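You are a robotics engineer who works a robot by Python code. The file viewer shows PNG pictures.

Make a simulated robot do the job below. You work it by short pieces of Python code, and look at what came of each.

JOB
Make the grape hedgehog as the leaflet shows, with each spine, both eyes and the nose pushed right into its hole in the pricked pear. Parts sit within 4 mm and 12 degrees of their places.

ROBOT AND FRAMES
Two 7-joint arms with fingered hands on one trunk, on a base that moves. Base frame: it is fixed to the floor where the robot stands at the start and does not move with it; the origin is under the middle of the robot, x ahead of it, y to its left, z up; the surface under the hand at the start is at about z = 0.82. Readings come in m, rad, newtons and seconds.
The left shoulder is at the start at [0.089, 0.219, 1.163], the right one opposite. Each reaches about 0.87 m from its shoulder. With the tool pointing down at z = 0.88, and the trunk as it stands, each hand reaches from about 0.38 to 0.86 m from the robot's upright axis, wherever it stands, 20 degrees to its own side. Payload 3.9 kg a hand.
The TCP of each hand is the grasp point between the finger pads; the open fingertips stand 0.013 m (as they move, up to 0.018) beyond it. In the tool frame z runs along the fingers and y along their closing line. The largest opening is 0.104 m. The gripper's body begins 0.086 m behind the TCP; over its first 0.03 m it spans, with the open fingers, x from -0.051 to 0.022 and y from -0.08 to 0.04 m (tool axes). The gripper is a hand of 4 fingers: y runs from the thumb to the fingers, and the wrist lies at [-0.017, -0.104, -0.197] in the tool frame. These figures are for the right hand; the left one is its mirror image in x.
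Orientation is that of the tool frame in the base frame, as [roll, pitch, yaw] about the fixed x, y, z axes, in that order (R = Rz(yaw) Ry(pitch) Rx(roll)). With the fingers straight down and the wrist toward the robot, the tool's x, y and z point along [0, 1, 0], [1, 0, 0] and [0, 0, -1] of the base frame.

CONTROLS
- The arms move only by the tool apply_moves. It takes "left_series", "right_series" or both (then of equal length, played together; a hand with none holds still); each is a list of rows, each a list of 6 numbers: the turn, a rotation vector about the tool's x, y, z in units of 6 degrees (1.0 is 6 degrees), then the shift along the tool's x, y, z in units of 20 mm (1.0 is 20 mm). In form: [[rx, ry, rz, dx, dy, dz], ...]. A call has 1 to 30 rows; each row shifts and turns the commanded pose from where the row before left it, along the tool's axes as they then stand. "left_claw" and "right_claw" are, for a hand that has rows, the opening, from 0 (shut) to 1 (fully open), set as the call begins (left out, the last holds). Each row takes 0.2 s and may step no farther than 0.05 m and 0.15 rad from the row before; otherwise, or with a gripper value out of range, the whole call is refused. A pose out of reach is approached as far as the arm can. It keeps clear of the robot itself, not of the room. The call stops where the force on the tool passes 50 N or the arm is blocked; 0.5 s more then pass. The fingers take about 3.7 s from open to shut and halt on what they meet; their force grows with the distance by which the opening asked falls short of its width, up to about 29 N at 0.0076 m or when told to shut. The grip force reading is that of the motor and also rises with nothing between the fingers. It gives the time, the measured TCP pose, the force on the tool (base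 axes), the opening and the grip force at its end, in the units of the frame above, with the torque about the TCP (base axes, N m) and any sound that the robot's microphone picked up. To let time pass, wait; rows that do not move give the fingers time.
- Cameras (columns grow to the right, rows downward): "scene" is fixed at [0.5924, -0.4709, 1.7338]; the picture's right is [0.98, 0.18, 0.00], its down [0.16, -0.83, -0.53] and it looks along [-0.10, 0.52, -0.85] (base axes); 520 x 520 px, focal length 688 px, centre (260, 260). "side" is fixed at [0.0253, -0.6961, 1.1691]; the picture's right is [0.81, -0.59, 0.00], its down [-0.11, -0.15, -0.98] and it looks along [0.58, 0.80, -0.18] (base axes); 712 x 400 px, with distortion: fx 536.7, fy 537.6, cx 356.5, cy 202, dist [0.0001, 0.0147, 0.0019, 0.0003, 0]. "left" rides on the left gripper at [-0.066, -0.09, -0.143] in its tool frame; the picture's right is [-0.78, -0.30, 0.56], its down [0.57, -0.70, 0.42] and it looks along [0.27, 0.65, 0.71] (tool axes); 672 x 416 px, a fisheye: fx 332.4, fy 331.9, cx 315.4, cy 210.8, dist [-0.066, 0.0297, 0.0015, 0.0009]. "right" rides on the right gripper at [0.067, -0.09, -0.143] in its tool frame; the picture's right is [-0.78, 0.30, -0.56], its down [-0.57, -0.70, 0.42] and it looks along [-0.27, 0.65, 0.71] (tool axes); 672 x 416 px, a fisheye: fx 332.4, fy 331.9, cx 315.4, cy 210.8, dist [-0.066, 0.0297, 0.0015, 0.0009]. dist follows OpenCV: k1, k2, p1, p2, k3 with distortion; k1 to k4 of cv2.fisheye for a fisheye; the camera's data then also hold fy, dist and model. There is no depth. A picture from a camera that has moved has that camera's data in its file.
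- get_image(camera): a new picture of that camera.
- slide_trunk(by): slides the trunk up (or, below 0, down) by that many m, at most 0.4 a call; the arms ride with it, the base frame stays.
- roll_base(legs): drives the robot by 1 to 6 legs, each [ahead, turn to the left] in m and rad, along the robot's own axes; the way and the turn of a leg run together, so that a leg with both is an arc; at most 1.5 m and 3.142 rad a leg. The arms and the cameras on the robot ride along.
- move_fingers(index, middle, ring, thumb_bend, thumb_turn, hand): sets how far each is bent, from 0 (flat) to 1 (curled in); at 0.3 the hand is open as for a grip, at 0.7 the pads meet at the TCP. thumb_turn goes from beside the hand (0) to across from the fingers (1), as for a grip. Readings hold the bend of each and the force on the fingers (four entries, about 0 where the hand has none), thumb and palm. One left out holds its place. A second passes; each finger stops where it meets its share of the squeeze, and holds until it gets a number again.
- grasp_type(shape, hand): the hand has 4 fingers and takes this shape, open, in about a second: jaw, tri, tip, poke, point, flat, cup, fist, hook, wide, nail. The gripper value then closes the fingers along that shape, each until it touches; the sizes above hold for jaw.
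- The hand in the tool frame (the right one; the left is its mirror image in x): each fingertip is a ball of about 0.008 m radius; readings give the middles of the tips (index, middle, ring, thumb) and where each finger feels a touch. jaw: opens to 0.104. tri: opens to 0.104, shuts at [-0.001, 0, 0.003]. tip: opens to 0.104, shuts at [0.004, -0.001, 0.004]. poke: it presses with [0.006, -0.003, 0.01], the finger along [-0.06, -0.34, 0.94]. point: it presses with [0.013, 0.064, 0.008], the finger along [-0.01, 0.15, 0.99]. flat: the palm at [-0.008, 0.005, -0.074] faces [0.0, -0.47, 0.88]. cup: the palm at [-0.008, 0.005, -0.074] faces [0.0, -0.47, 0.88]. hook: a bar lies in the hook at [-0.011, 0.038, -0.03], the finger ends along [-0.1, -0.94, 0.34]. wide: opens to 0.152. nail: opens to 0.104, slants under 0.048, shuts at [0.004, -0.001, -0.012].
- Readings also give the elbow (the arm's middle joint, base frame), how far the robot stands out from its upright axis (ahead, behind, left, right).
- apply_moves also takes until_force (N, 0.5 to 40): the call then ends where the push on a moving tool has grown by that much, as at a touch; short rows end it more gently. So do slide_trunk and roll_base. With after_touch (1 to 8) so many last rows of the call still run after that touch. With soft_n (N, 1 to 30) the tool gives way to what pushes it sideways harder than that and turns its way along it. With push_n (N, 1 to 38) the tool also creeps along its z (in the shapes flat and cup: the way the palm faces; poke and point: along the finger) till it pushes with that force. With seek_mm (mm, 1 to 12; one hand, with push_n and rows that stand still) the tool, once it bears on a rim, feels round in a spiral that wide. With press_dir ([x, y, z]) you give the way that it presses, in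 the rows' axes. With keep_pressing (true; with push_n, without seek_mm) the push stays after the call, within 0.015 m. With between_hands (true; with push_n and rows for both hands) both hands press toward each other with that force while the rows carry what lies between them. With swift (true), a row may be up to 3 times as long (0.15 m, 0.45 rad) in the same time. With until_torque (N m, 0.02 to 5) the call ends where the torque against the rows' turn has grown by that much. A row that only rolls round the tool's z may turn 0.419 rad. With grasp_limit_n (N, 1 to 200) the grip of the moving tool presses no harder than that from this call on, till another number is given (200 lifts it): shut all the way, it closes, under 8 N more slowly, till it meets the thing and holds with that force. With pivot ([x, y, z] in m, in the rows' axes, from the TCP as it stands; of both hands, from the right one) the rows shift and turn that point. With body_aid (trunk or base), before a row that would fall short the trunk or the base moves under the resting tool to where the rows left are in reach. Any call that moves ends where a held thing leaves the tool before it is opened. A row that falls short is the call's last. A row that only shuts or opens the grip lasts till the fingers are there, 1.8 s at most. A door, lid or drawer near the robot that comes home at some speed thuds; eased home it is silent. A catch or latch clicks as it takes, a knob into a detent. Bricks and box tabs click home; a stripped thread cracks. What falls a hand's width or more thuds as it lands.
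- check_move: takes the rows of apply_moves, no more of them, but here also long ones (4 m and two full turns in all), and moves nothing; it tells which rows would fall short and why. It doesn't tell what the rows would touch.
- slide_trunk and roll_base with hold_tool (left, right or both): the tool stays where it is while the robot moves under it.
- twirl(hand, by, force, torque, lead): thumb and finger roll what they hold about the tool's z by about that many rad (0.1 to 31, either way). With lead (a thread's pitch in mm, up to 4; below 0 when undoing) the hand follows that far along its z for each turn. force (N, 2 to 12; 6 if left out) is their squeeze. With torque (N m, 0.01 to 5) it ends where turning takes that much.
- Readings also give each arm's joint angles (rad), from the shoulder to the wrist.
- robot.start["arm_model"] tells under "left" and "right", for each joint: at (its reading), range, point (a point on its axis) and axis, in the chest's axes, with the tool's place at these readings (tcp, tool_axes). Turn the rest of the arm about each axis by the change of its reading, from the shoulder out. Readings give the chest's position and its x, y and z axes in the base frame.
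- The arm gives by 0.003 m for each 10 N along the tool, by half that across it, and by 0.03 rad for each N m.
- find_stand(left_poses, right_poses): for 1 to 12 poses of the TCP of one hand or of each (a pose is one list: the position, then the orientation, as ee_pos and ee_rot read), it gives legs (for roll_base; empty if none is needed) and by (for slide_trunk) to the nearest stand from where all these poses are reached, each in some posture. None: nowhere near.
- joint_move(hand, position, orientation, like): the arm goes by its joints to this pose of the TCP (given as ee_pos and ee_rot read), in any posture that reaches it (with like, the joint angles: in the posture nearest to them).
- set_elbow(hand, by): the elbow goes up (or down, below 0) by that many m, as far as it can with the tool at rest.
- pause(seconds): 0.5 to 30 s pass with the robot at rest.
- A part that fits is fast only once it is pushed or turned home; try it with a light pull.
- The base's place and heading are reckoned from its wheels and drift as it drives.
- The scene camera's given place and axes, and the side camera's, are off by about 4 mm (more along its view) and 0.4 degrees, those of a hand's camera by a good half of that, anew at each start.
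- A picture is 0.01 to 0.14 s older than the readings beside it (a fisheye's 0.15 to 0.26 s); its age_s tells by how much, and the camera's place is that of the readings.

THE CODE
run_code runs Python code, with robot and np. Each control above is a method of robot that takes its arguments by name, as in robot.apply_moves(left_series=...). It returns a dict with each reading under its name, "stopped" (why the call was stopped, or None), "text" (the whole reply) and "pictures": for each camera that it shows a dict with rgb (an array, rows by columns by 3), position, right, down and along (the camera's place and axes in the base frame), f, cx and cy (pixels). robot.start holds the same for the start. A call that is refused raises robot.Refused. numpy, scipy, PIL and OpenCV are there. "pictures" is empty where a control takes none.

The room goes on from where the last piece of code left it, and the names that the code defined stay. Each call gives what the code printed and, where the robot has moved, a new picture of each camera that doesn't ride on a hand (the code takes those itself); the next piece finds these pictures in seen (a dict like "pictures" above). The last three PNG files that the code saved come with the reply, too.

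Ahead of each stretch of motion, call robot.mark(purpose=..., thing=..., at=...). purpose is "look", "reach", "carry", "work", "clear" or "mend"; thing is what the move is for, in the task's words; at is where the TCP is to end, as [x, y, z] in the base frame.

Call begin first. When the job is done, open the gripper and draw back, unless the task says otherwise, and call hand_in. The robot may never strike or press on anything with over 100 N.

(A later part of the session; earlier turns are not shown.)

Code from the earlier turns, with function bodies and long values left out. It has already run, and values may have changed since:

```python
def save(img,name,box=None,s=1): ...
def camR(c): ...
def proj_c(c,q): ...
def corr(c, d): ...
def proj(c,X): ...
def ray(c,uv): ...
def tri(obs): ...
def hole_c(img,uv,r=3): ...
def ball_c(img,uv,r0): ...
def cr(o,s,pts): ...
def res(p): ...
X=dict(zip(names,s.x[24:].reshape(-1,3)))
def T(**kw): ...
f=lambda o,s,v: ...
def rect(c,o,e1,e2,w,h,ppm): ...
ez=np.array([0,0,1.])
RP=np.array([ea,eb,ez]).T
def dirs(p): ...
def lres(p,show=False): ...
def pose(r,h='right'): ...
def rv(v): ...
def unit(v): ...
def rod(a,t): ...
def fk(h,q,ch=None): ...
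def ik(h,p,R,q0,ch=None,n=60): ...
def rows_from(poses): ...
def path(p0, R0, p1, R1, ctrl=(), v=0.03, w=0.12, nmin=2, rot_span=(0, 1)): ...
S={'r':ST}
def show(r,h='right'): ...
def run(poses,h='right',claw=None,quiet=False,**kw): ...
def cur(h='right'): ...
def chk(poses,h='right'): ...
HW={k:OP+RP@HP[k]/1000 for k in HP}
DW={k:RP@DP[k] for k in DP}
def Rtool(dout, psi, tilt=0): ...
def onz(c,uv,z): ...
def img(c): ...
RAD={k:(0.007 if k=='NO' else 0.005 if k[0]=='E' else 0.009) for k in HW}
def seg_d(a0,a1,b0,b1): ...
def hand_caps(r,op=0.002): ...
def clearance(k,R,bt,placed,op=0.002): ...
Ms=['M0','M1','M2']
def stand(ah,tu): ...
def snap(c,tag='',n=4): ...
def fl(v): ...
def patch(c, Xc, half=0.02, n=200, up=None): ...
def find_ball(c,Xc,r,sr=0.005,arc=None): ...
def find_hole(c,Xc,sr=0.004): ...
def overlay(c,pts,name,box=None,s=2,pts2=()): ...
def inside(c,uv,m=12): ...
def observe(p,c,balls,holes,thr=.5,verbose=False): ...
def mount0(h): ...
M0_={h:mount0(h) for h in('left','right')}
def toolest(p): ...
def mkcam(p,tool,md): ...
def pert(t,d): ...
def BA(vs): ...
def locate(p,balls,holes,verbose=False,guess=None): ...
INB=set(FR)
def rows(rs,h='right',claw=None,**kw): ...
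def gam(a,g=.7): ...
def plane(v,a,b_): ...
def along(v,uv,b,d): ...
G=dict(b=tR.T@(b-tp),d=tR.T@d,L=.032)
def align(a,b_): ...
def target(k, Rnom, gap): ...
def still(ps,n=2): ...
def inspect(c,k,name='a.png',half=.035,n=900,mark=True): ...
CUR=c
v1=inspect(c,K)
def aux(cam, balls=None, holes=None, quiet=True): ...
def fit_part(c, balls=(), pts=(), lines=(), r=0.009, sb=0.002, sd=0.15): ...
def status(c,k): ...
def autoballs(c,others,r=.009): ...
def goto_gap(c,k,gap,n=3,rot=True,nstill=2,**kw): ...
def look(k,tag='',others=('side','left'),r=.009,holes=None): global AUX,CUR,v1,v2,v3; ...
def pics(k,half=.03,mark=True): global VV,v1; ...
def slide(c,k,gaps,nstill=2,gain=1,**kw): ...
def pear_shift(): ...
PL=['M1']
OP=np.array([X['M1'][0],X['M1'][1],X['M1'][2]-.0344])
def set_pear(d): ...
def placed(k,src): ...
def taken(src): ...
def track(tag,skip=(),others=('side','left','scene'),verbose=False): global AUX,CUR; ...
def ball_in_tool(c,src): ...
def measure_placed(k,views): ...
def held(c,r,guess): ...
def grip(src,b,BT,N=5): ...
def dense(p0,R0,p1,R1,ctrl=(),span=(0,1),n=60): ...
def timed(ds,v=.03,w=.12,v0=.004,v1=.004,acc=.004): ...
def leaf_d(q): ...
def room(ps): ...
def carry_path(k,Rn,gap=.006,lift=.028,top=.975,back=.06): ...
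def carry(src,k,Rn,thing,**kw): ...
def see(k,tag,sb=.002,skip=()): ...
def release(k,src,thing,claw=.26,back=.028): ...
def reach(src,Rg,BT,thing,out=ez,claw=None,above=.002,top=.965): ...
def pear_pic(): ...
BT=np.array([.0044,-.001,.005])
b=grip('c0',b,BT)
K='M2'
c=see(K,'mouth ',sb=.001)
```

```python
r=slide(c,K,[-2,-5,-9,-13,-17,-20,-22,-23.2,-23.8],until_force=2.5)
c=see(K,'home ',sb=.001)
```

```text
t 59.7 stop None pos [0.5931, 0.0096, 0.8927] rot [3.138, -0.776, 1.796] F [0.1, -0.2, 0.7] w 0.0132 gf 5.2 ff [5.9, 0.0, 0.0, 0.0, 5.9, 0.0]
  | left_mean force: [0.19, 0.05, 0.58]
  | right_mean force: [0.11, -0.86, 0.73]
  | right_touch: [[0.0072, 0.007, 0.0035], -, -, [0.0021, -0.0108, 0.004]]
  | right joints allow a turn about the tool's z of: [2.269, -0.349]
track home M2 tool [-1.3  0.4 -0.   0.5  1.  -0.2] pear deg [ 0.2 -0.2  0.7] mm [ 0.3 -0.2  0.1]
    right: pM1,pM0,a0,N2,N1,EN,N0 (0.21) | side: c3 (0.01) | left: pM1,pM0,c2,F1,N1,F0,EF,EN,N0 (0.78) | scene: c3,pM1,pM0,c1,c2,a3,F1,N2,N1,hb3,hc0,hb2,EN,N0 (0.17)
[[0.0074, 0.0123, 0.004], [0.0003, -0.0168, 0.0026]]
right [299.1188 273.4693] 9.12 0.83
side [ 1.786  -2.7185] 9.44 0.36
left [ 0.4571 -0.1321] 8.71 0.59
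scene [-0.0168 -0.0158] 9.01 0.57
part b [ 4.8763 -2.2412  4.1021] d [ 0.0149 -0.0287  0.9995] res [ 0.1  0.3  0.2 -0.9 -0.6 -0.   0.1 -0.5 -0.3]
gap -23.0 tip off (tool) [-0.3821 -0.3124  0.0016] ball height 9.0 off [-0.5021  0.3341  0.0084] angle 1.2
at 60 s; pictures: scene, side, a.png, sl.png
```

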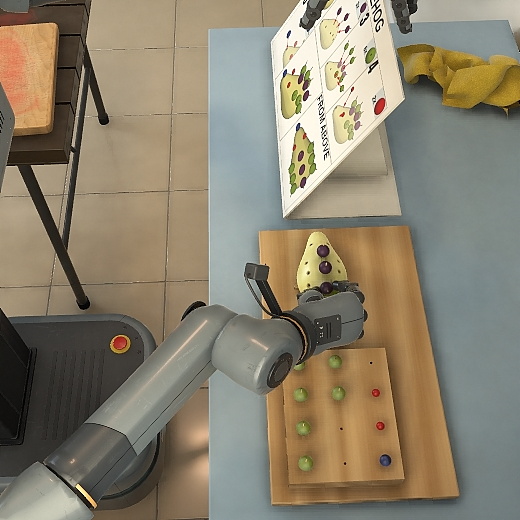

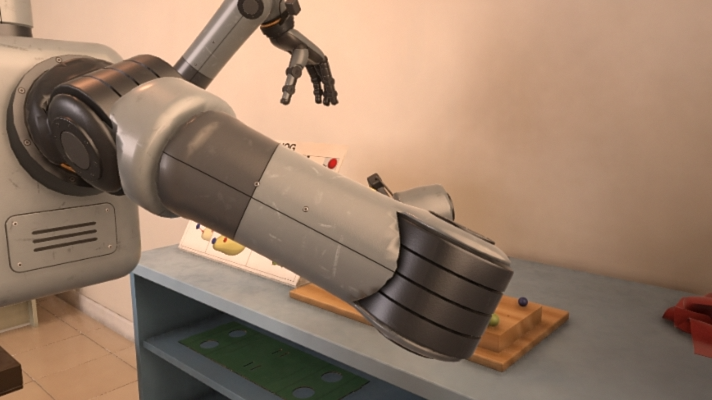

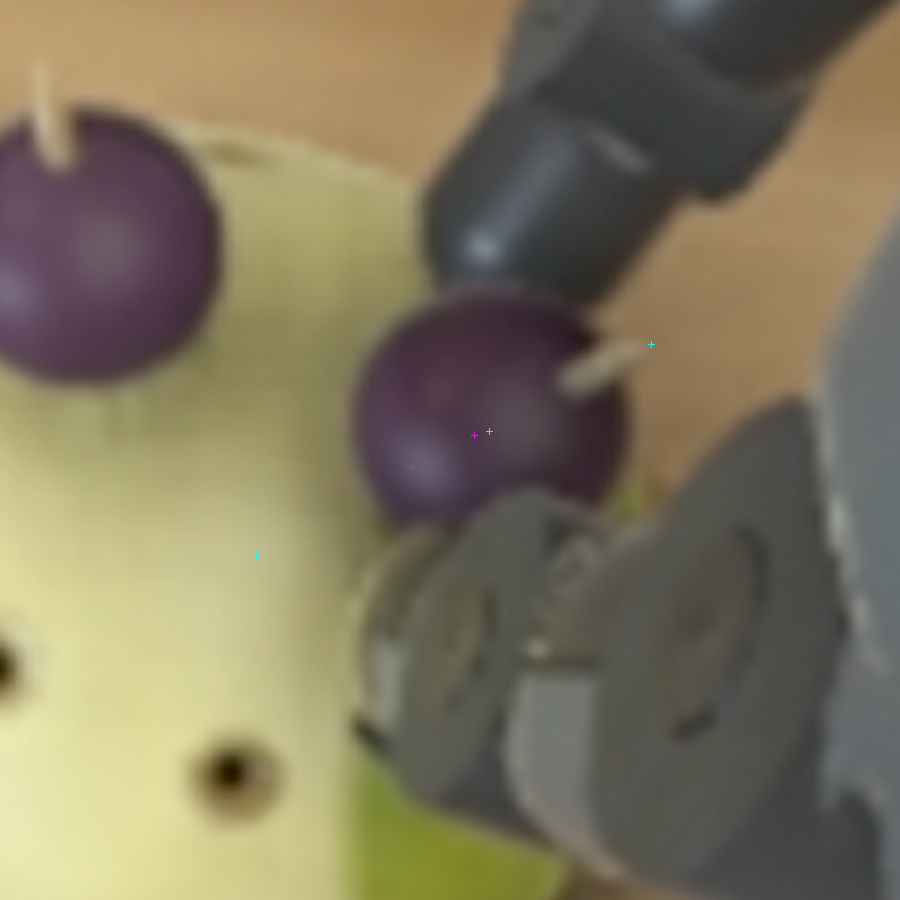

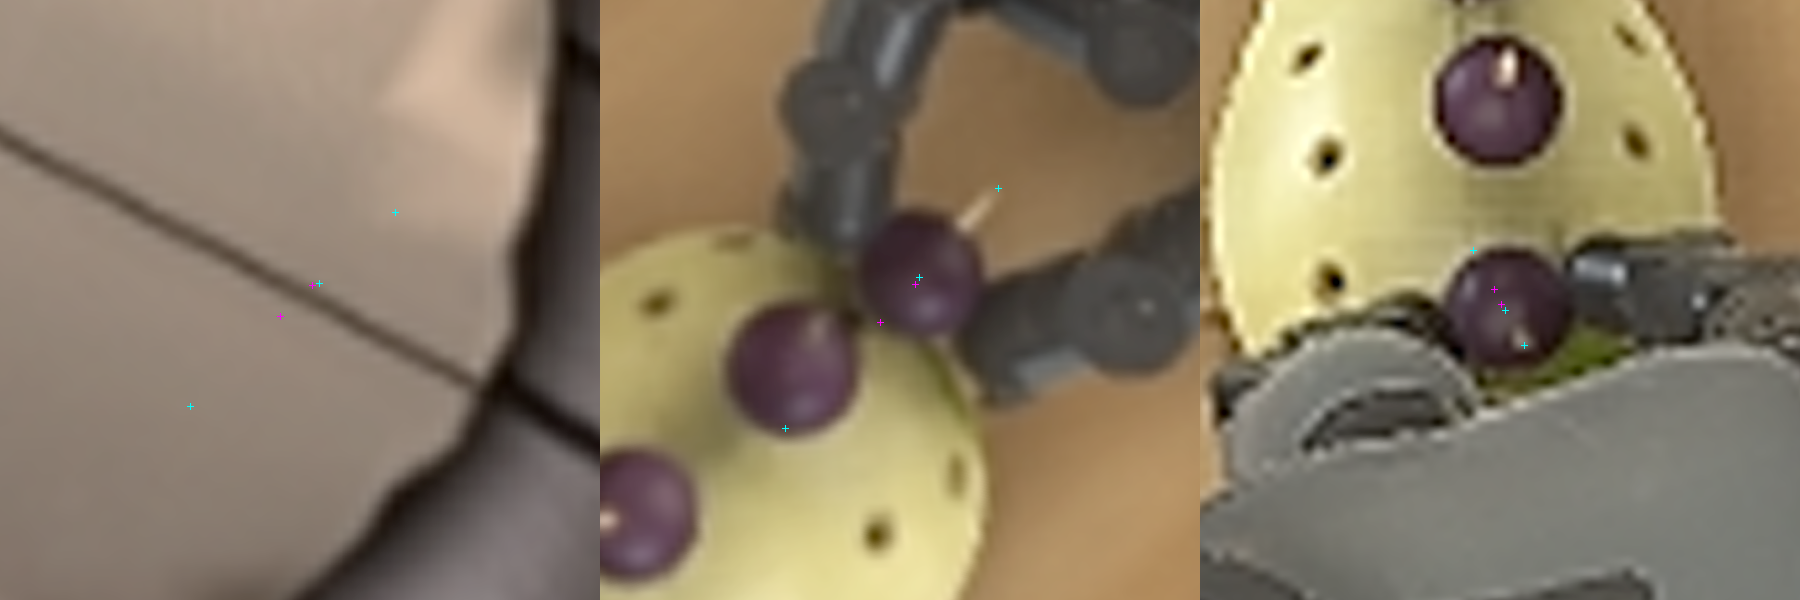

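```python
def hand_caps(r,op=0.002):
    e=r-.009+op;A=np.array
    return [(A([0,-.016-e,.003]),A([0,-.021-e,-.014]),.0078),(A([-.003,-.021-e,-.014]),A([.003,-.021-e,-.014]),.009),(A([0,-.021-e,.009]),A([0,-.022-e,.003]),.004),
            (A([.008,.0135+e,.0044]),A([.009,.0255+e,-.01]),.007),(A([.007,.0255+e,-.01]),A([.011,.0255+e,-.01]),.008),(A([.008,.017+e,.009]),A([.008,.021+e,.005]),.003),
            (A([-.011,.002,-.029]),A([-.011,.03,-.024]),.0095),(A([-.033,.004,-.036]),A([-.035,.03,-.03]),.0095)]
def vis(k,R,pl):
    p,R=target(k,R,.003);cp=p+R@M0_['right'][0];d=unit(cp-X[k])
    return min([np.linalg.norm(np.cross(X[j]+DW[j]*.0095-X[k],d))-RAD[j] if (X[j]+DW[j]*.0095-X[k])@d>0 else .02 for j in pl])
HW={k:X[k].copy() for k in HW};G.update(b=np.array([.0046,-.0012,.005]),d=np.array([0,0,1.]))
for k,pl in [(s_+a,Ms+[s_+b for b in bs]) for s_ in 'NF' for a,bs in [('1',''),('1','0'),('1','2'),('0',''),('0','1'),('2',''),('2','1')]]:
    print(k,pl[3:],' '.join(f'{psi}:{1000*clearance(k,Rtool(DW[k],psi),G["b"],pl,.003):.1f}/v{1000*vis(k,Rtool(DW[k],psi),pl):.0f}' for psi in range(-40,71,10)))
for k in ['N0','N1','N2','F0','F1','F2']:
    for psi in (-30,-15,0,15,30,45,60):
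        print(k,psi,room([target(k,Rtool(DW[k],psi),g) for g in(.012,0,-.023)])[0])
```

```text
N1 [] -40:1.0/v20 -30:-1.1/v20 -20:-3.2/v20 -10:-3.4/v20 0:-1.7/v20 10:1.2/v20 20:3.7/v20 30:6.4/v20 40:6.8/v20 50:7.9/v20 60:10.1/v20 70:13.1/v20
N1 ['N0'] -40:1.0/v8 -30:-1.1/v8 -20:-3.2/v9 -10:-3.4/v10 0:-1.7/v11 10:1.2/v12 20:3.7/v12 30:4.3/v13 40:1.3/v14 50:-1.6/v14 60:-4.5/v14 70:-7.1/v20
N1 ['N2'] -40:1.0/v20 -30:-1.1/v20 -20:-3.2/v20 -10:-3.4/v20 0:-1.7/v14 10:1.2/v13 20:-1.4/v13 30:-4.2/v13 40:-6.8/v12 50:-8.6/v11 60:-11.5/v10 70:-9.5/v9
N0 [] -40:7.9/v20 -30:5.2/v20 -20:2.8/v20 -10:0.8/v20 0:-1.5/v20 10:-2.3/v20 20:-1.1/v20 30:1.6/v20 40:4.4/v20 50:7.0/v20 60:9.9/v20 70:12.8/v20
N0 ['N1'] -40:3.6/v20 -30:5.2/v20 -20:2.8/v20 -10:0.8/v20 0:-1.5/v20 10:-2.3/v20 20:-1.1/v20 30:1.6/v20 40:0.9/v13 50:-1.8/v13 60:-4.3/v12 70:-6.3/v12
N2 [] -40:-2.6/v20 -30:-1.5/v20 -20:1.0/v20 -10:3.8/v20 0:6.4/v20 10:7.5/v20 20:8.2/v20 30:9.8/v20 40:12.3/v20 50:15.1/v20 60:15.1/v20 70:12.3/v20
N2 ['N1'] -40:-2.6/v9 -30:-1.5/v10 -20:1.0/v11 -10:3.8/v12 0:4.9/v12 10:2.1/v13 20:-0.7/v13 30:-3.4/v20 40:-5.8/v20 50:-7.5/v20 60:-9.5/v20 70:-7.6/v20
F1 [] -40:2.8/v19 -30:0.2/v19 -20:-3.1/v18 -10:-5.3/v18 0:-5.1/v17 10:-2.8/v16 20:0.5/v16 30:4.3/v15 40:5.1/v15 50:5.2/v15 60:6.6/v16 70:9.1/v16
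F1 ['F0'] -40:2.8/v9 -30:0.2/v9 -20:-3.1/v10 -10:-5.3/v11 0:-5.1/v12 10:-2.8/v13 20:0.5/v14 30:0.6/v14 40:-2.4/v14 50:-5.2/v15 60:-7.6/v16 70:-9.6/v16
F1 ['F2'] -40:0.3/v19 -30:0.2/v19 -20:-3.1/v18 -10:-5.3/v18 0:-5.1/v17 10:-2.8/v16 20:0.5/v16 30:4.3/v15 40:2.9/v14 50:-0.0/v13 60:-2.9/v13 70:-5.6/v12
F0 [] -40:-3.0/v19 -30:-4.7/v19 -20:-4.0/v18 -10:-1.5/v17 0:2.0/v17 10:5.8/v16 20:6.0/v16 30:6.3/v16 40:7.9/v17 50:10.4/v17 60:13.6/v18 70:17.0/v19
F0 ['F1'] -40:-3.0/v19 -30:-4.7/v19 -20:-4.0/v18 -10:-1.5/v17 0:2.0/v17 10:5.5/v16 20:2.7/v13 30:-0.1/v13 40:-2.7/v13 50:-5.0/v12 60:-7.3/v12 70:-9.9/v11
F2 [] -40:6.4/v20 -30:5.6/v20 -20:5.6/v20 -10:3.2/v20 0:0.0/v20 10:-2.8/v19 20:-4.2/v18 30:-3.4/v18 40:-0.8/v17 50:2.6/v17 60:6.3/v17 70:9.3/v16
F2 ['F1'] -40:0.6/v8 -30:3.4/v8 -20:5.6/v8 -10:3.2/v9 0:0.0/v10 10:-2.8/v10 20:-4.2/v11 30:-3.4/v12 40:-0.8/v12 50:2.6/v13 60:-0.0/v13 70:-2.8/v16
N0 -30 leaflet 91 left hand 195 board 37
N0 -15 leaflet 102 left hand 191 board 38
N0 0 leaflet 92 left hand 189 board 40
N0 15 leaflet 82 left hand 189 board 42
N0 30 leaflet 73 left hand 189 board 45
N0 45 leaflet 66 left hand 181 board 49
N0 60 leaflet 62 left hand 176 board 52
N1 -30 leaflet 129 left hand 206 board 43
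N1 -15 leaflet 134 left hand 235 board 42
N1 0 leaflet 130 left hand 229 board 42
N1 15 leaflet 123 left hand 225 board 43
N1 30 leaflet 116 left hand 222 board 44
N1 45 leaflet 110 left hand 222 board 46
N1 60 leaflet 108 left hand 220 board 49
N2 -30 leaflet 150 left hand 298 board 32
N2 -15 leaflet 154 left hand 304 board 29
N2 0 leaflet 153 left hand 295 board 20
N2 15 leaflet 149 left hand 288 board 18
N2 30 leaflet 145 left hand 283 board 21
N2 45 leaflet 143 left hand 282 board 18
N2 60 leaflet 141 left hand 284 board 14
F0 -30 leaflet -31 left hand -6 board 43
F0 -15 leaflet -14 left hand 3 board 41
F0 0 leaflet 4 left hand 22 board 40
F0 15 leaflet 18 left hand 46 board 39
F0 30 leaflet 35 left hand 64 board 40
F0 45 leaflet 55 left hand 80 board 41
F0 60 leaflet 61 left hand 101 board 39
F1 -30 leaflet 24 left hand 81 board 44
F1 -15 leaflet 45 left hand 84 board 44
F1 0 leaflet 74 left hand 100 board 45
F1 15 leaflet 105 left hand 126 board 46
F1 30 leaflet 125 left hand 155 board 48
F1 45 leaflet 115 left hand 186 board 49
F1 60 leaflet 105 left hand 212 board 51
F2 -30 leaflet 139 left hand 189 board 28
F2 -15 leaflet 147 left hand 191 board 28
F2 0 leaflet 158 left hand 204 board 24
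F2 15 leaflet 157 left hand 226 board 21
F2 30 leaflet 153 left hand 254 board 20
F2 45 leaflet 150 left hand 284 board 23
F2 60 leaflet 146 left hand 287 board 28
at 60 s; pictures: none, as the robot has not moved
```

```python
release('M2','c0','purple grape spine')
b=reach('a0',Rtool(ez,25),BT,'green grape spine',out=DW['M2'],top=.94)
for k in Ms: measure_placed(k,AUX+[CUR])
```

```text
t 62.0 stop None pos [0.5976, -0.0078, 0.9111] rot [3.138, -0.776, 1.796] F [-0.5, 0.2, 0.5] w 0.0251 gf 0.1 ff [0.0, 0.0, 0.1, 0.0, 0.1, 0.0]
  | right joints allow a turn about the tool's z of: [2.269, -0.175]
[[0.009, 0.0213, 0.0049], [-0.0112, -0.0025, -0.0465], [-0.0306, -0.007, -0.0545], [-0.0014, -0.0227, 0.0026]]
16 leaflet 180 left hand 275 board 30 every row is in reach
t 65.5 stop None pos [0.5727, -0.0967, 0.8739] rot [3.138, -0.004, 2.23] F [0.0, 0.4, 0.5] w 0.0251 gf 0.0 ff [0.0, 0.1, 0.1, 0.1, 0.0, 0.0]
  | left_mean force: [-0.33, 0.1, 0.15]
  | right_mean force: [0.03, 0.06, 0.11]
  | right joints allow a turn about the tool's z of: [2.269, -3.665]
elbow [0.2865, -0.4513, 1.122] [0.517, 1.454, -0.815, 2.267, 0.909, -0.82, 0.688]
  drop pM0 [1.  0.9]  drop pM0 [ 0.9 -0.9]track at a0 tool [ 0.8 -1.9 -0.2 -0.3  0.6  0.1] pear deg [0.4 0.  0.7] mm [ 0.1 -0.3  0.1]
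    right: pM1,a2,c2,N2,hb2,hb3,EN,N0,N1 (0.13) | side: b1,c3,pM0,c1,c2,a3,b0,N2,EN,N0,N1 (0.16) | left: pM1,c1,c2,F1,F0,EF,hc0,EN,N0,N1 (0.73) | scene: c3,pM1,pM0,c1,c2,a3,F1,N2,F2,hb2,hb3,hc0,EN,N0,N1 (0.19)
ball in tool [ 4.68 -0.46  6.11] map [ 4.35 -0.86  6.21] 0.78
M0 ['side', 'left', 'scene', 'right'] height 9.8 lateral [-0.7  0.3 -0.4] res [-0.2  0.  -0.  -0.2 -0.1  0.  -0.   0. ]
M1 ['side', 'left', 'scene', 'right'] height 9.4 lateral [-0.1  0.7  0. ] res [-0.2 -0.2 -0.1 -0.  -0.1  0.1  0.1  0.1]
M2 ['side', 'left', 'scene', 'right'] height 9.5 lateral [ 0.6  0.6 -0.6] res [-0.2 -0.  -0.1 -0.1 -0.1  0.   0.1  0. ]
at 66 s; pictures: scene, side, a.png, pear.png
```

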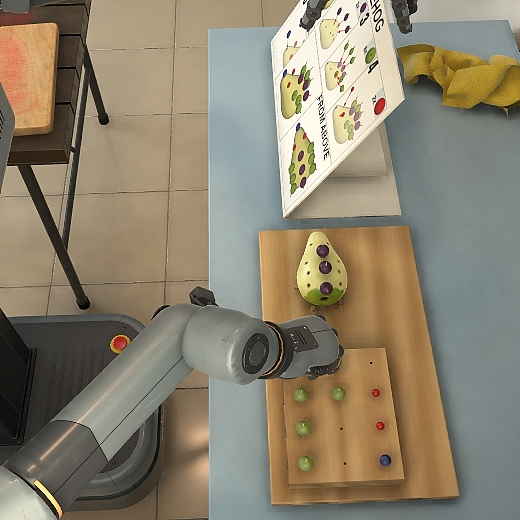

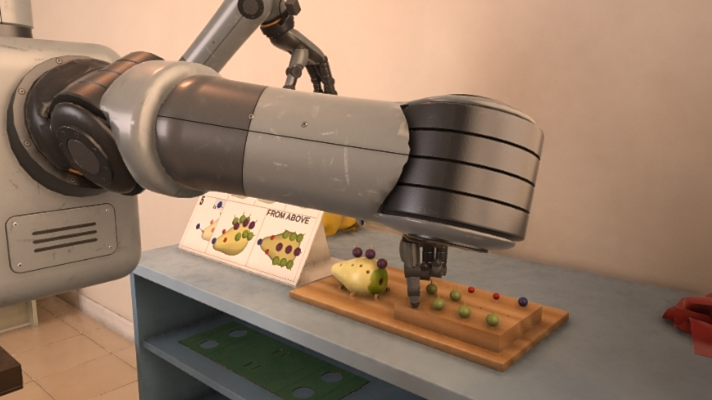

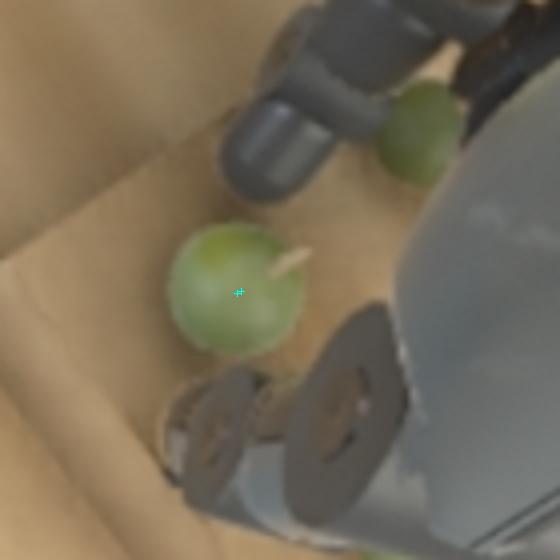

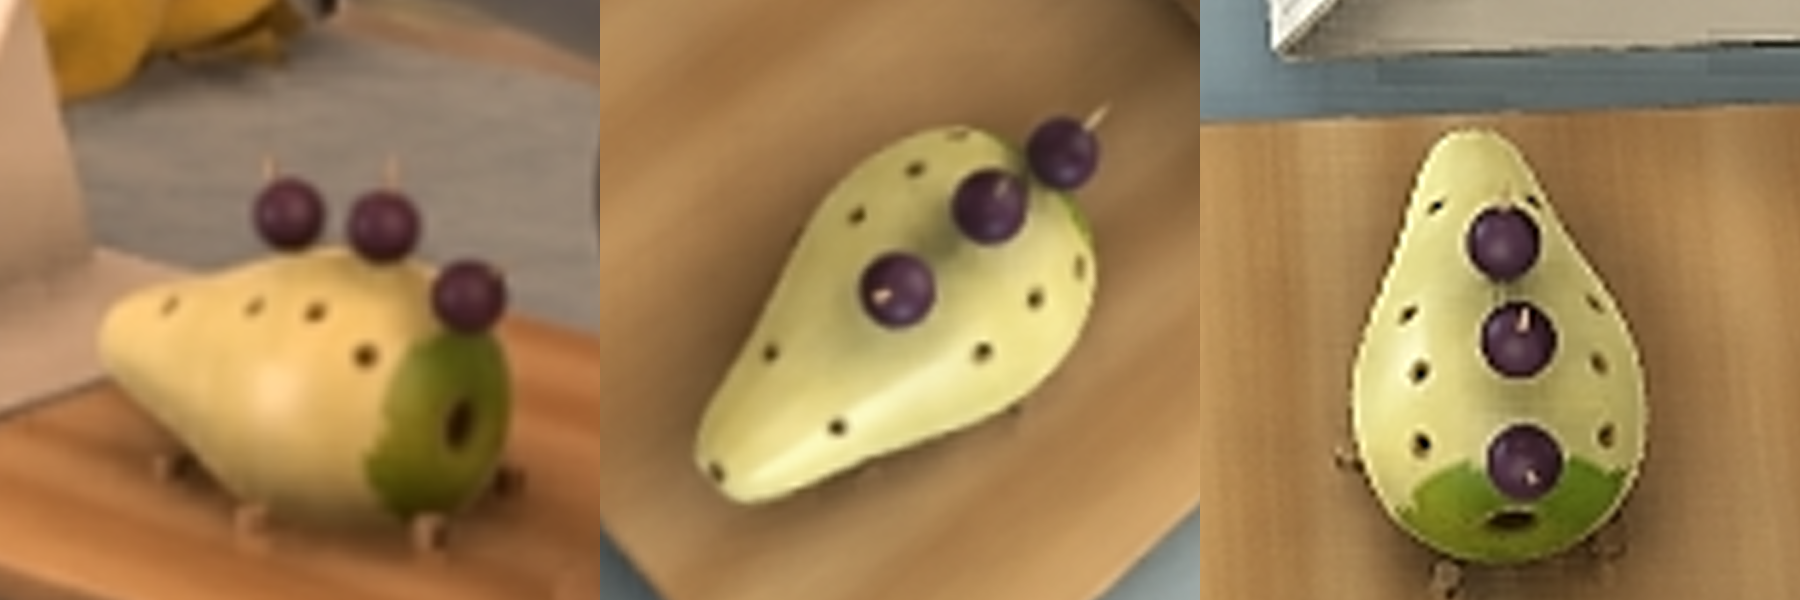

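```python
def fingers_clear(ps,r=.009,op=0,skip=()):
    m=1
    for p,R in ps:
        for a,b_,rr in hand_caps(r,op):
            a=p+R@a;b_=p+R@b_
            for j in PL:
                if j in skip: continue
                cc=X['p'+j]
                if np.linalg.norm(cc-a)>.08: continue
                m=min(m,seg_d(a,b_,cc,cc)-rr-RAD[j])
                if RAD[j]>.008: m=min(m,seg_d(a,b_,cc,cc+DW[j]*.018)-rr-.001)
    return m
def carry(src,k,Rn,thing,**kw):
    INB.discard(src);ps,ok=carry_path(k,Rn,**kw);m=fingers_clear(ps,RAD[k]);print('fingers clear',round(m*1000,1));assert ok and m>.002
    robot.mark(purpose='carry',thing=thing,at=fl(target(k,Rn,RAD[k]-G['L'])[0]));r=run(still(ps));taken(src);print('elbow',r['right_elbow'],r['right_joint angles'])
    return see(k,'pre ')
def take(src,b,k,psi,thing,**kw):
    b=grip(src,b,BT)
    assert np.linalg.norm(b-BT)<.0022 and S['r']['right_finger_force']>3
    G.update(b=b,d=np.array([0,0,1.]),L=.032)
    return carry(src,k,Rtool(DW[k],psi),thing,**kw)
K='N1';c=take('a0',b,K,30,'green grape spine',top=.95,back=.045)
```

```text
t 67.0 stop None pos [0.5717, -0.095, 0.8746] rot [3.138, -0.004, 2.23] F [-0.6, 0.4, 0.3] w 0.0104 gf 5.7 ff [5.5, 0.1, 0.0, 0.0, 5.3, 0.0]
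  | left_mean force: [-0.03, 0.04, 0.02]
  | right_mean force: [-0.42, 0.2, 0.36]
  | right_touch: [[0.0058, 0.0068, 0.005], -, -, [0.0008, -0.01, 0.0041]]
  | right joints allow a turn about the tool's z of: [2.269, -3.665]
track grip a0 tool [-0.3 -1.9 -0.7 -0.   0.4 -0.4] pear deg [ 0.3 -0.1  0.6] mm [-0.4 -0.6  0.3]
    right: pM1,pM0,a2,c2,pM2,N2,hb2,hb3,EN,N0,N1 (0.09)
held px [300.0068 273.3692] b [ 4.04 -1.36  5.07] 0.88 tips [[0.0086, 0.012, 0.0052], [-0.001, -0.0172, 0.0032]]
16 leaflet 127 left hand 221 board 29 pick to others 20 every row is in reach
fingers clear 28.2
t 70.5 stop None pos [0.5398, 0.0259, 0.9252] rot [2.503, 0.23, 2.279] F [0.7, -0.2, -0.5] w 0.0117 gf 4.5 ff [5.3, 0.1, 0.0, 0.1, 5.3, 0.0]
  | left_mean force: [0.45, 0.3, -0.29]
  | right_mean force: [0.14, -0.18, -0.1]
  | right_touch: [[0.0063, 0.0078, 0.005], -, -, [0.0016, -0.0113, 0.0044]]
  | right joints allow a turn about the tool's z of: [1.92, -1.047]
elbow [0.2502, -0.4208, 0.9968] [0.195, 1.056, -0.813, 2.325, -0.361, -0.696, 1.042]
track pre N1 tool [-0.6  0.1 -0.1 -0.2  0.1 -1.4] pear deg [0.  0.1 0.7] mm [ 0.1 -0.5 -0.1]
    right: pM0,N2,EN,N0 (0.10) | side: c3,c1,c2,a3 (0.12) | left: pM1,pM0,c1,c2,pM2,F1,N2,F0,EF,EN,hc0,ha0,N0 (0.69) | scene: c3,pM1,pM0,c1,c2,pM2,a3,F1,N2,F2,EN,hb3,hc0,hb2,ha0 (0.13)
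[[0.0086, 0.012, 0.0052], [0.0004, -0.0176, 0.0032]]
right [299.769  273.7731] 9.32 0.71
side [ 2.4924 -0.9002] 8.55 0.41
left [-3.6771  2.553 ] 8.7 0.44
scene [-2.4826  0.3944] 9.34 0.34
part b [ 4.0319 -1.5824  5.2003] d [0. 0. 1.] res [-0.  0. -0.]
gap 6.5 tip off (tool) [ 0.4357 -0.1004 -0.003 ] ball height 38.5 off [ 0.6509 -0.118  -0.0044] angle 0.4
at 71 s; pictures: scene, side, a.png, sl.png
```

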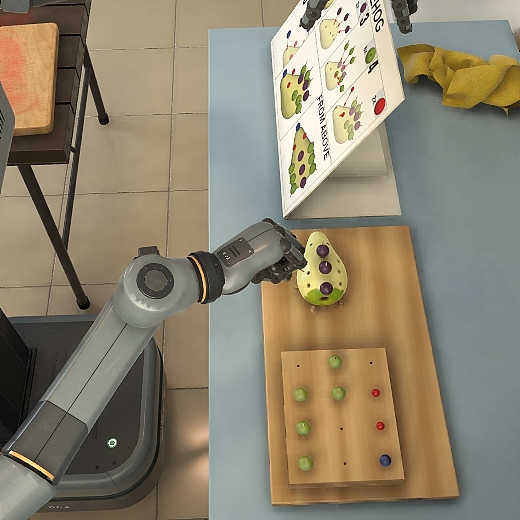

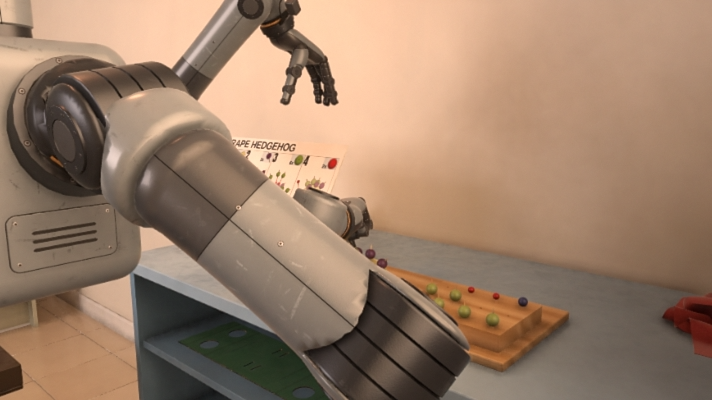

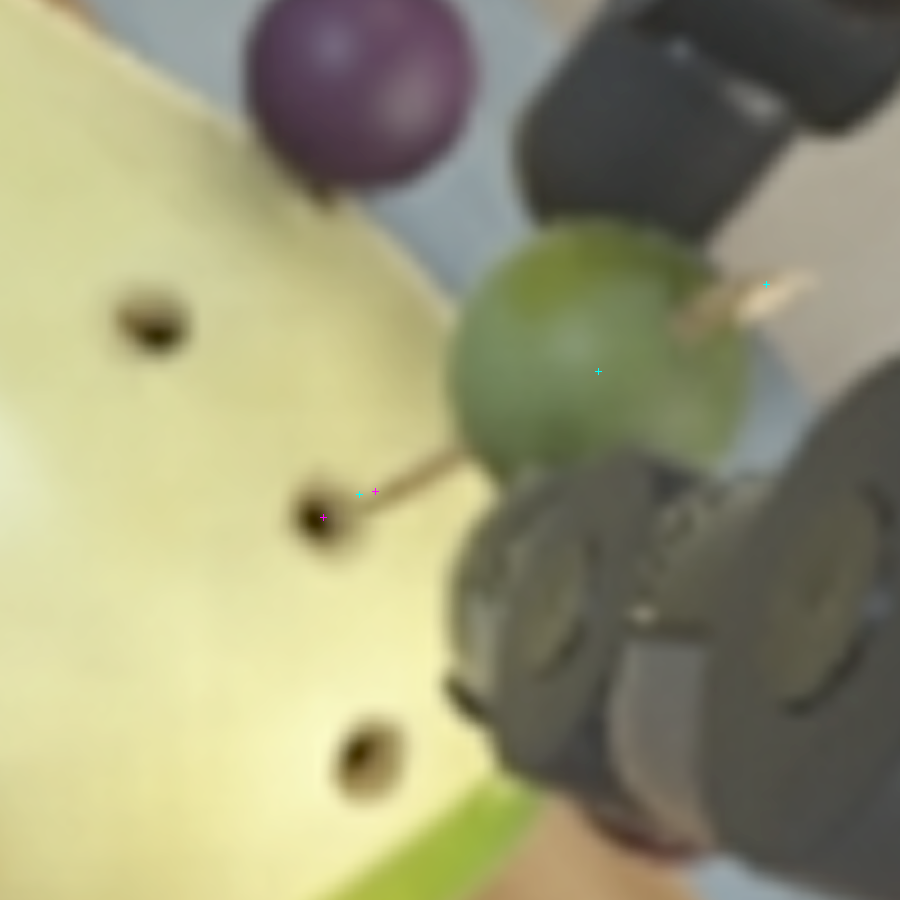

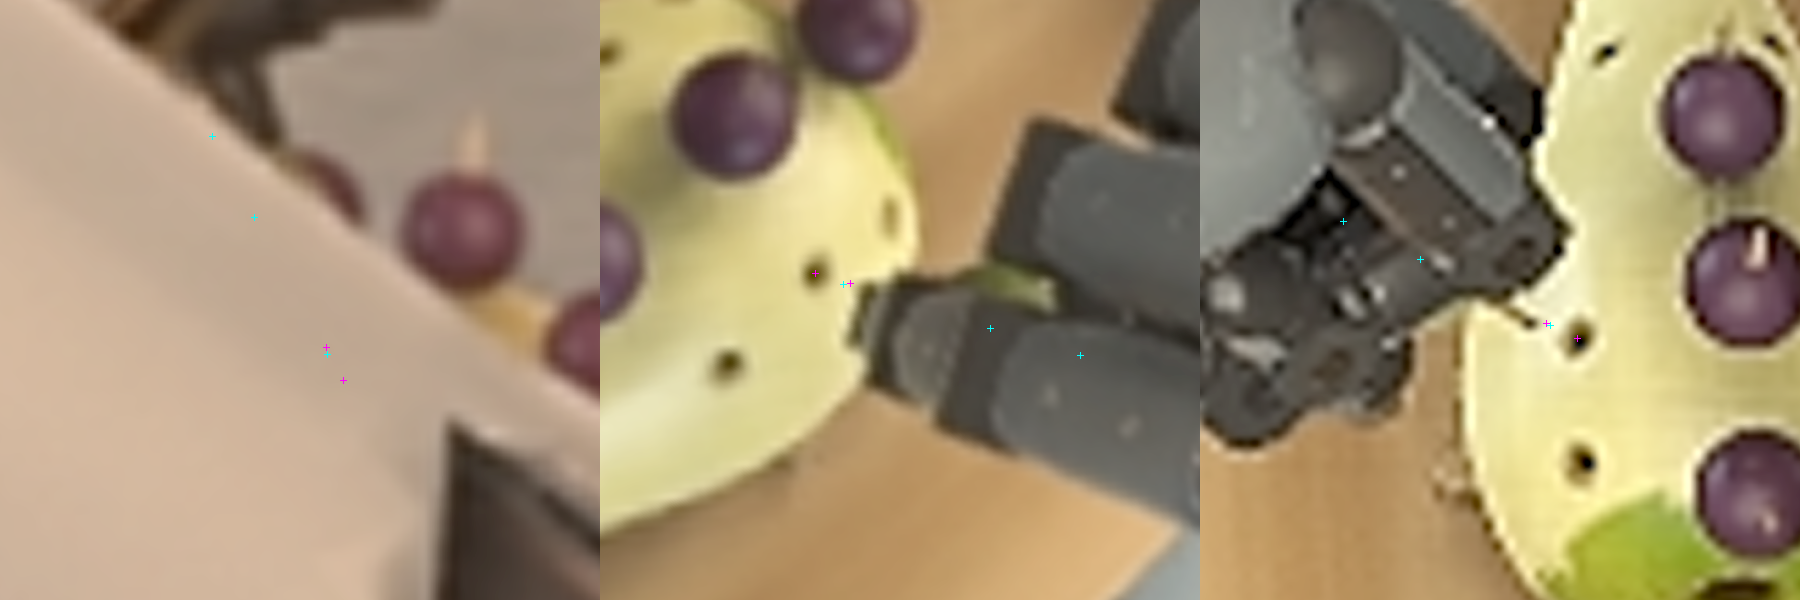

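```python
bs=[(c,autoballs(c,[])[0][1],.5)]
fit_part(c,bs,[],[(v1,(372,508),.2),(v1,(445,465),.2),(v1,(700,323),.4),(v1,(775,296),.5),(VV[2],(330,322),.4),(VV[2],(305,308),.4)],sb=.001,sd=.05);status(c,K)
pics(K,half=.022)
v=patch(c,X[K]+DW[K]*.03,.025,1000);save(v['rgb'],'b.png')
```

```text
right [299.7559 273.7822] 9.32 0.71
part b [ 3.5861 -1.8647  5.1867] d [-0.0176 -0.0131  0.9998] res [ 0.3 -0.   1.  -0.4  0.3  0.1 -1.4  0.1 -0.1]
gap 6.5 tip off (tool) [-0.5723 -0.8022  0.0034] ball height 38.5 off [ 0.2053 -0.4004 -0.0016] angle 1.6
at 71 s; pictures: a.png, sl.png, b.png
```

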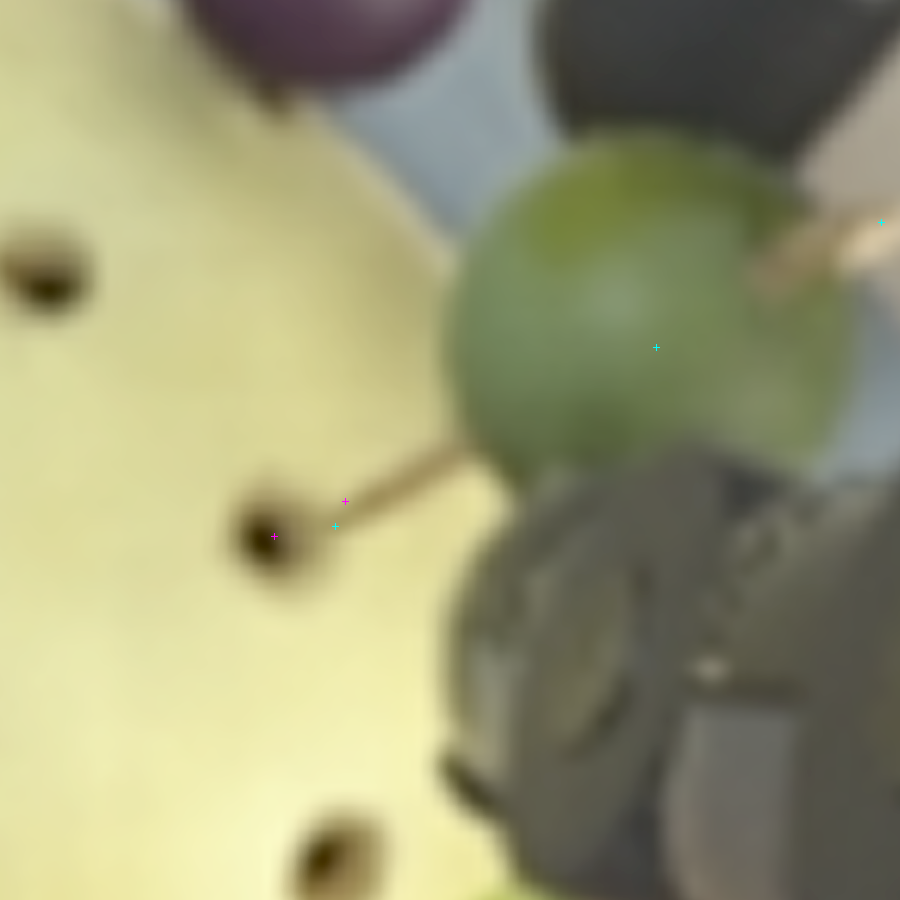

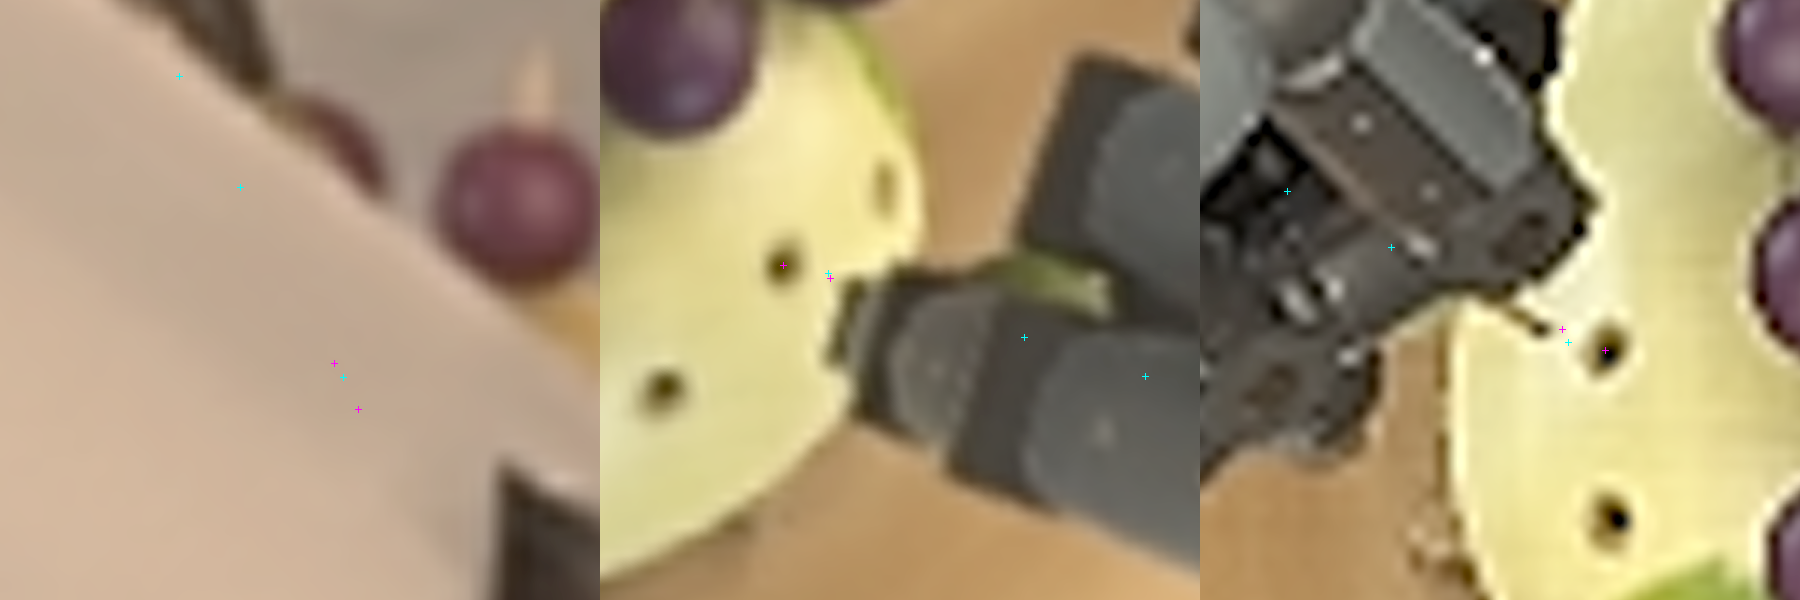

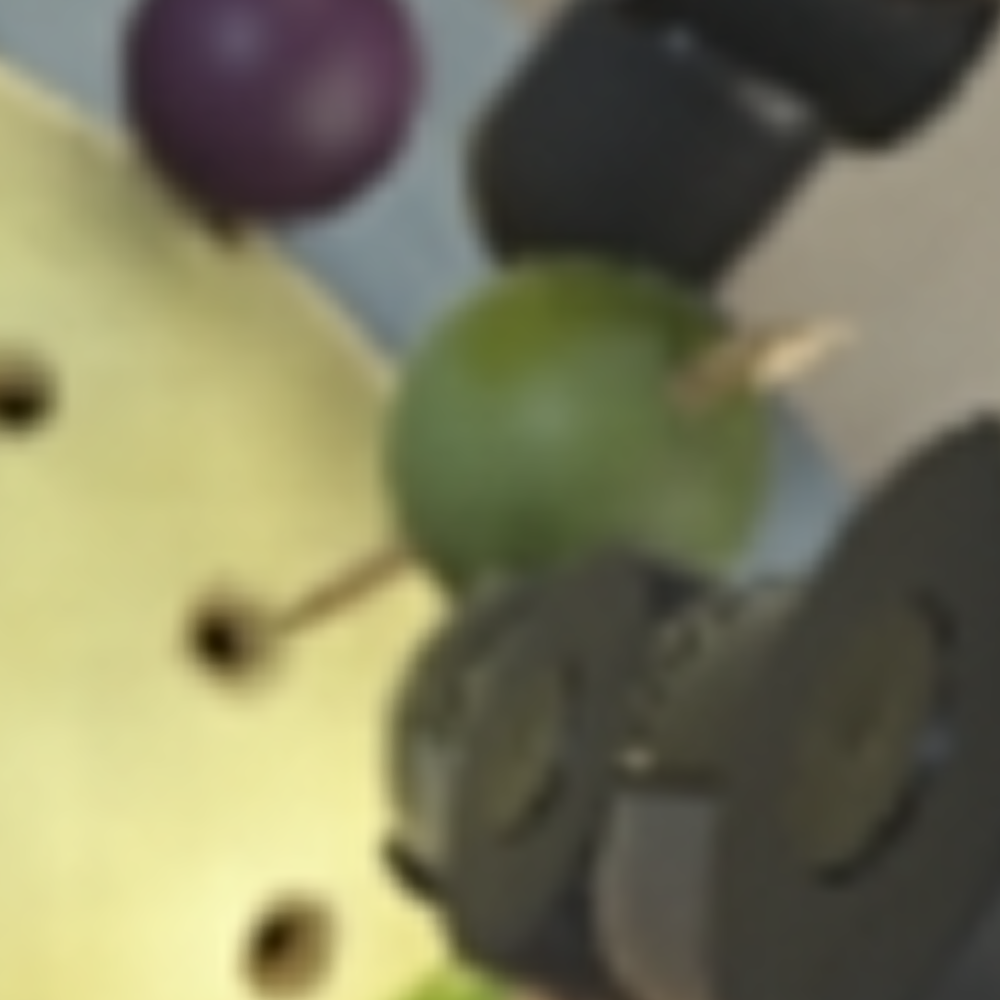

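```python
G['b']=np.array([.0039,-.0017,.0052])
robot.mark(purpose='work',thing='green grape spine',at=fl(target(K,c['T'][1],-.0225)[0]))
r=goto_gap(c,K,0,n=3,rot=False);c=see(K,'mouth ',sb=.001)
```

```text
t 71.7 stop None pos [0.5442, 0.0301, 0.9193] rot [2.501, 0.231, 2.28] F [-0.5, 0.1, 0.3] w 0.0118 gf 5.0 ff [5.3, 0.1, 0.0, 0.0, 5.4, 0.1]
  | left_mean force: [0.14, 0.14, 0.11]
  | right_mean force: [-0.04, 0.48, -0.03]
  | right_touch: [[0.0063, 0.0076, 0.004], -, -, [0.0015, -0.0114, 0.0042]]
  | right joints allow a turn about the tool's z of: [1.92, -1.396]
track mouth N1 tool [-0.6  0.3 -0.4  0.1 -0.6 -1.4] pear deg [ 0.1 -0.   0.7] mm [ 0.1 -0.5 -0.1]
    right: pM0,N2,EN,N0 (0.08) | side: b1,c3,c1,c2,a3 (0.12) | left: pM1,pM0,c1,c2,pM2,F1,N2,F0,EF,EN,hc0,ha0,N0 (0.76) | scene: c3,pM1,pM0,c1,c2,pM2,a3,F1,N2,F2,EN,hb3,hc0,hb2,ha0 (0.13)
[[0.0086, 0.012, 0.0052], [0.0004, -0.0176, 0.0032]]
right [300.5414 274.464 ] 9.78 0.56
side [ 2.2078 -1.9151] 9.23 0.44
left [-3.4384  2.1658] 9.57 0.38
scene [-2.0959  2.9672] 8.25 0.34
part b [ 3.5023 -1.7611  5.0829] d [-0.0176 -0.0131  0.9998] res [-0.  -0.  -0.1]
gap -0.3 tip off (tool) [-0.8318  0.5439  0.007 ] ball height 31.7 off [-0.0453  0.8953  0.0022] angle 1.5
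at 72 s; pictures: scene, side, a.png, sl.png
```

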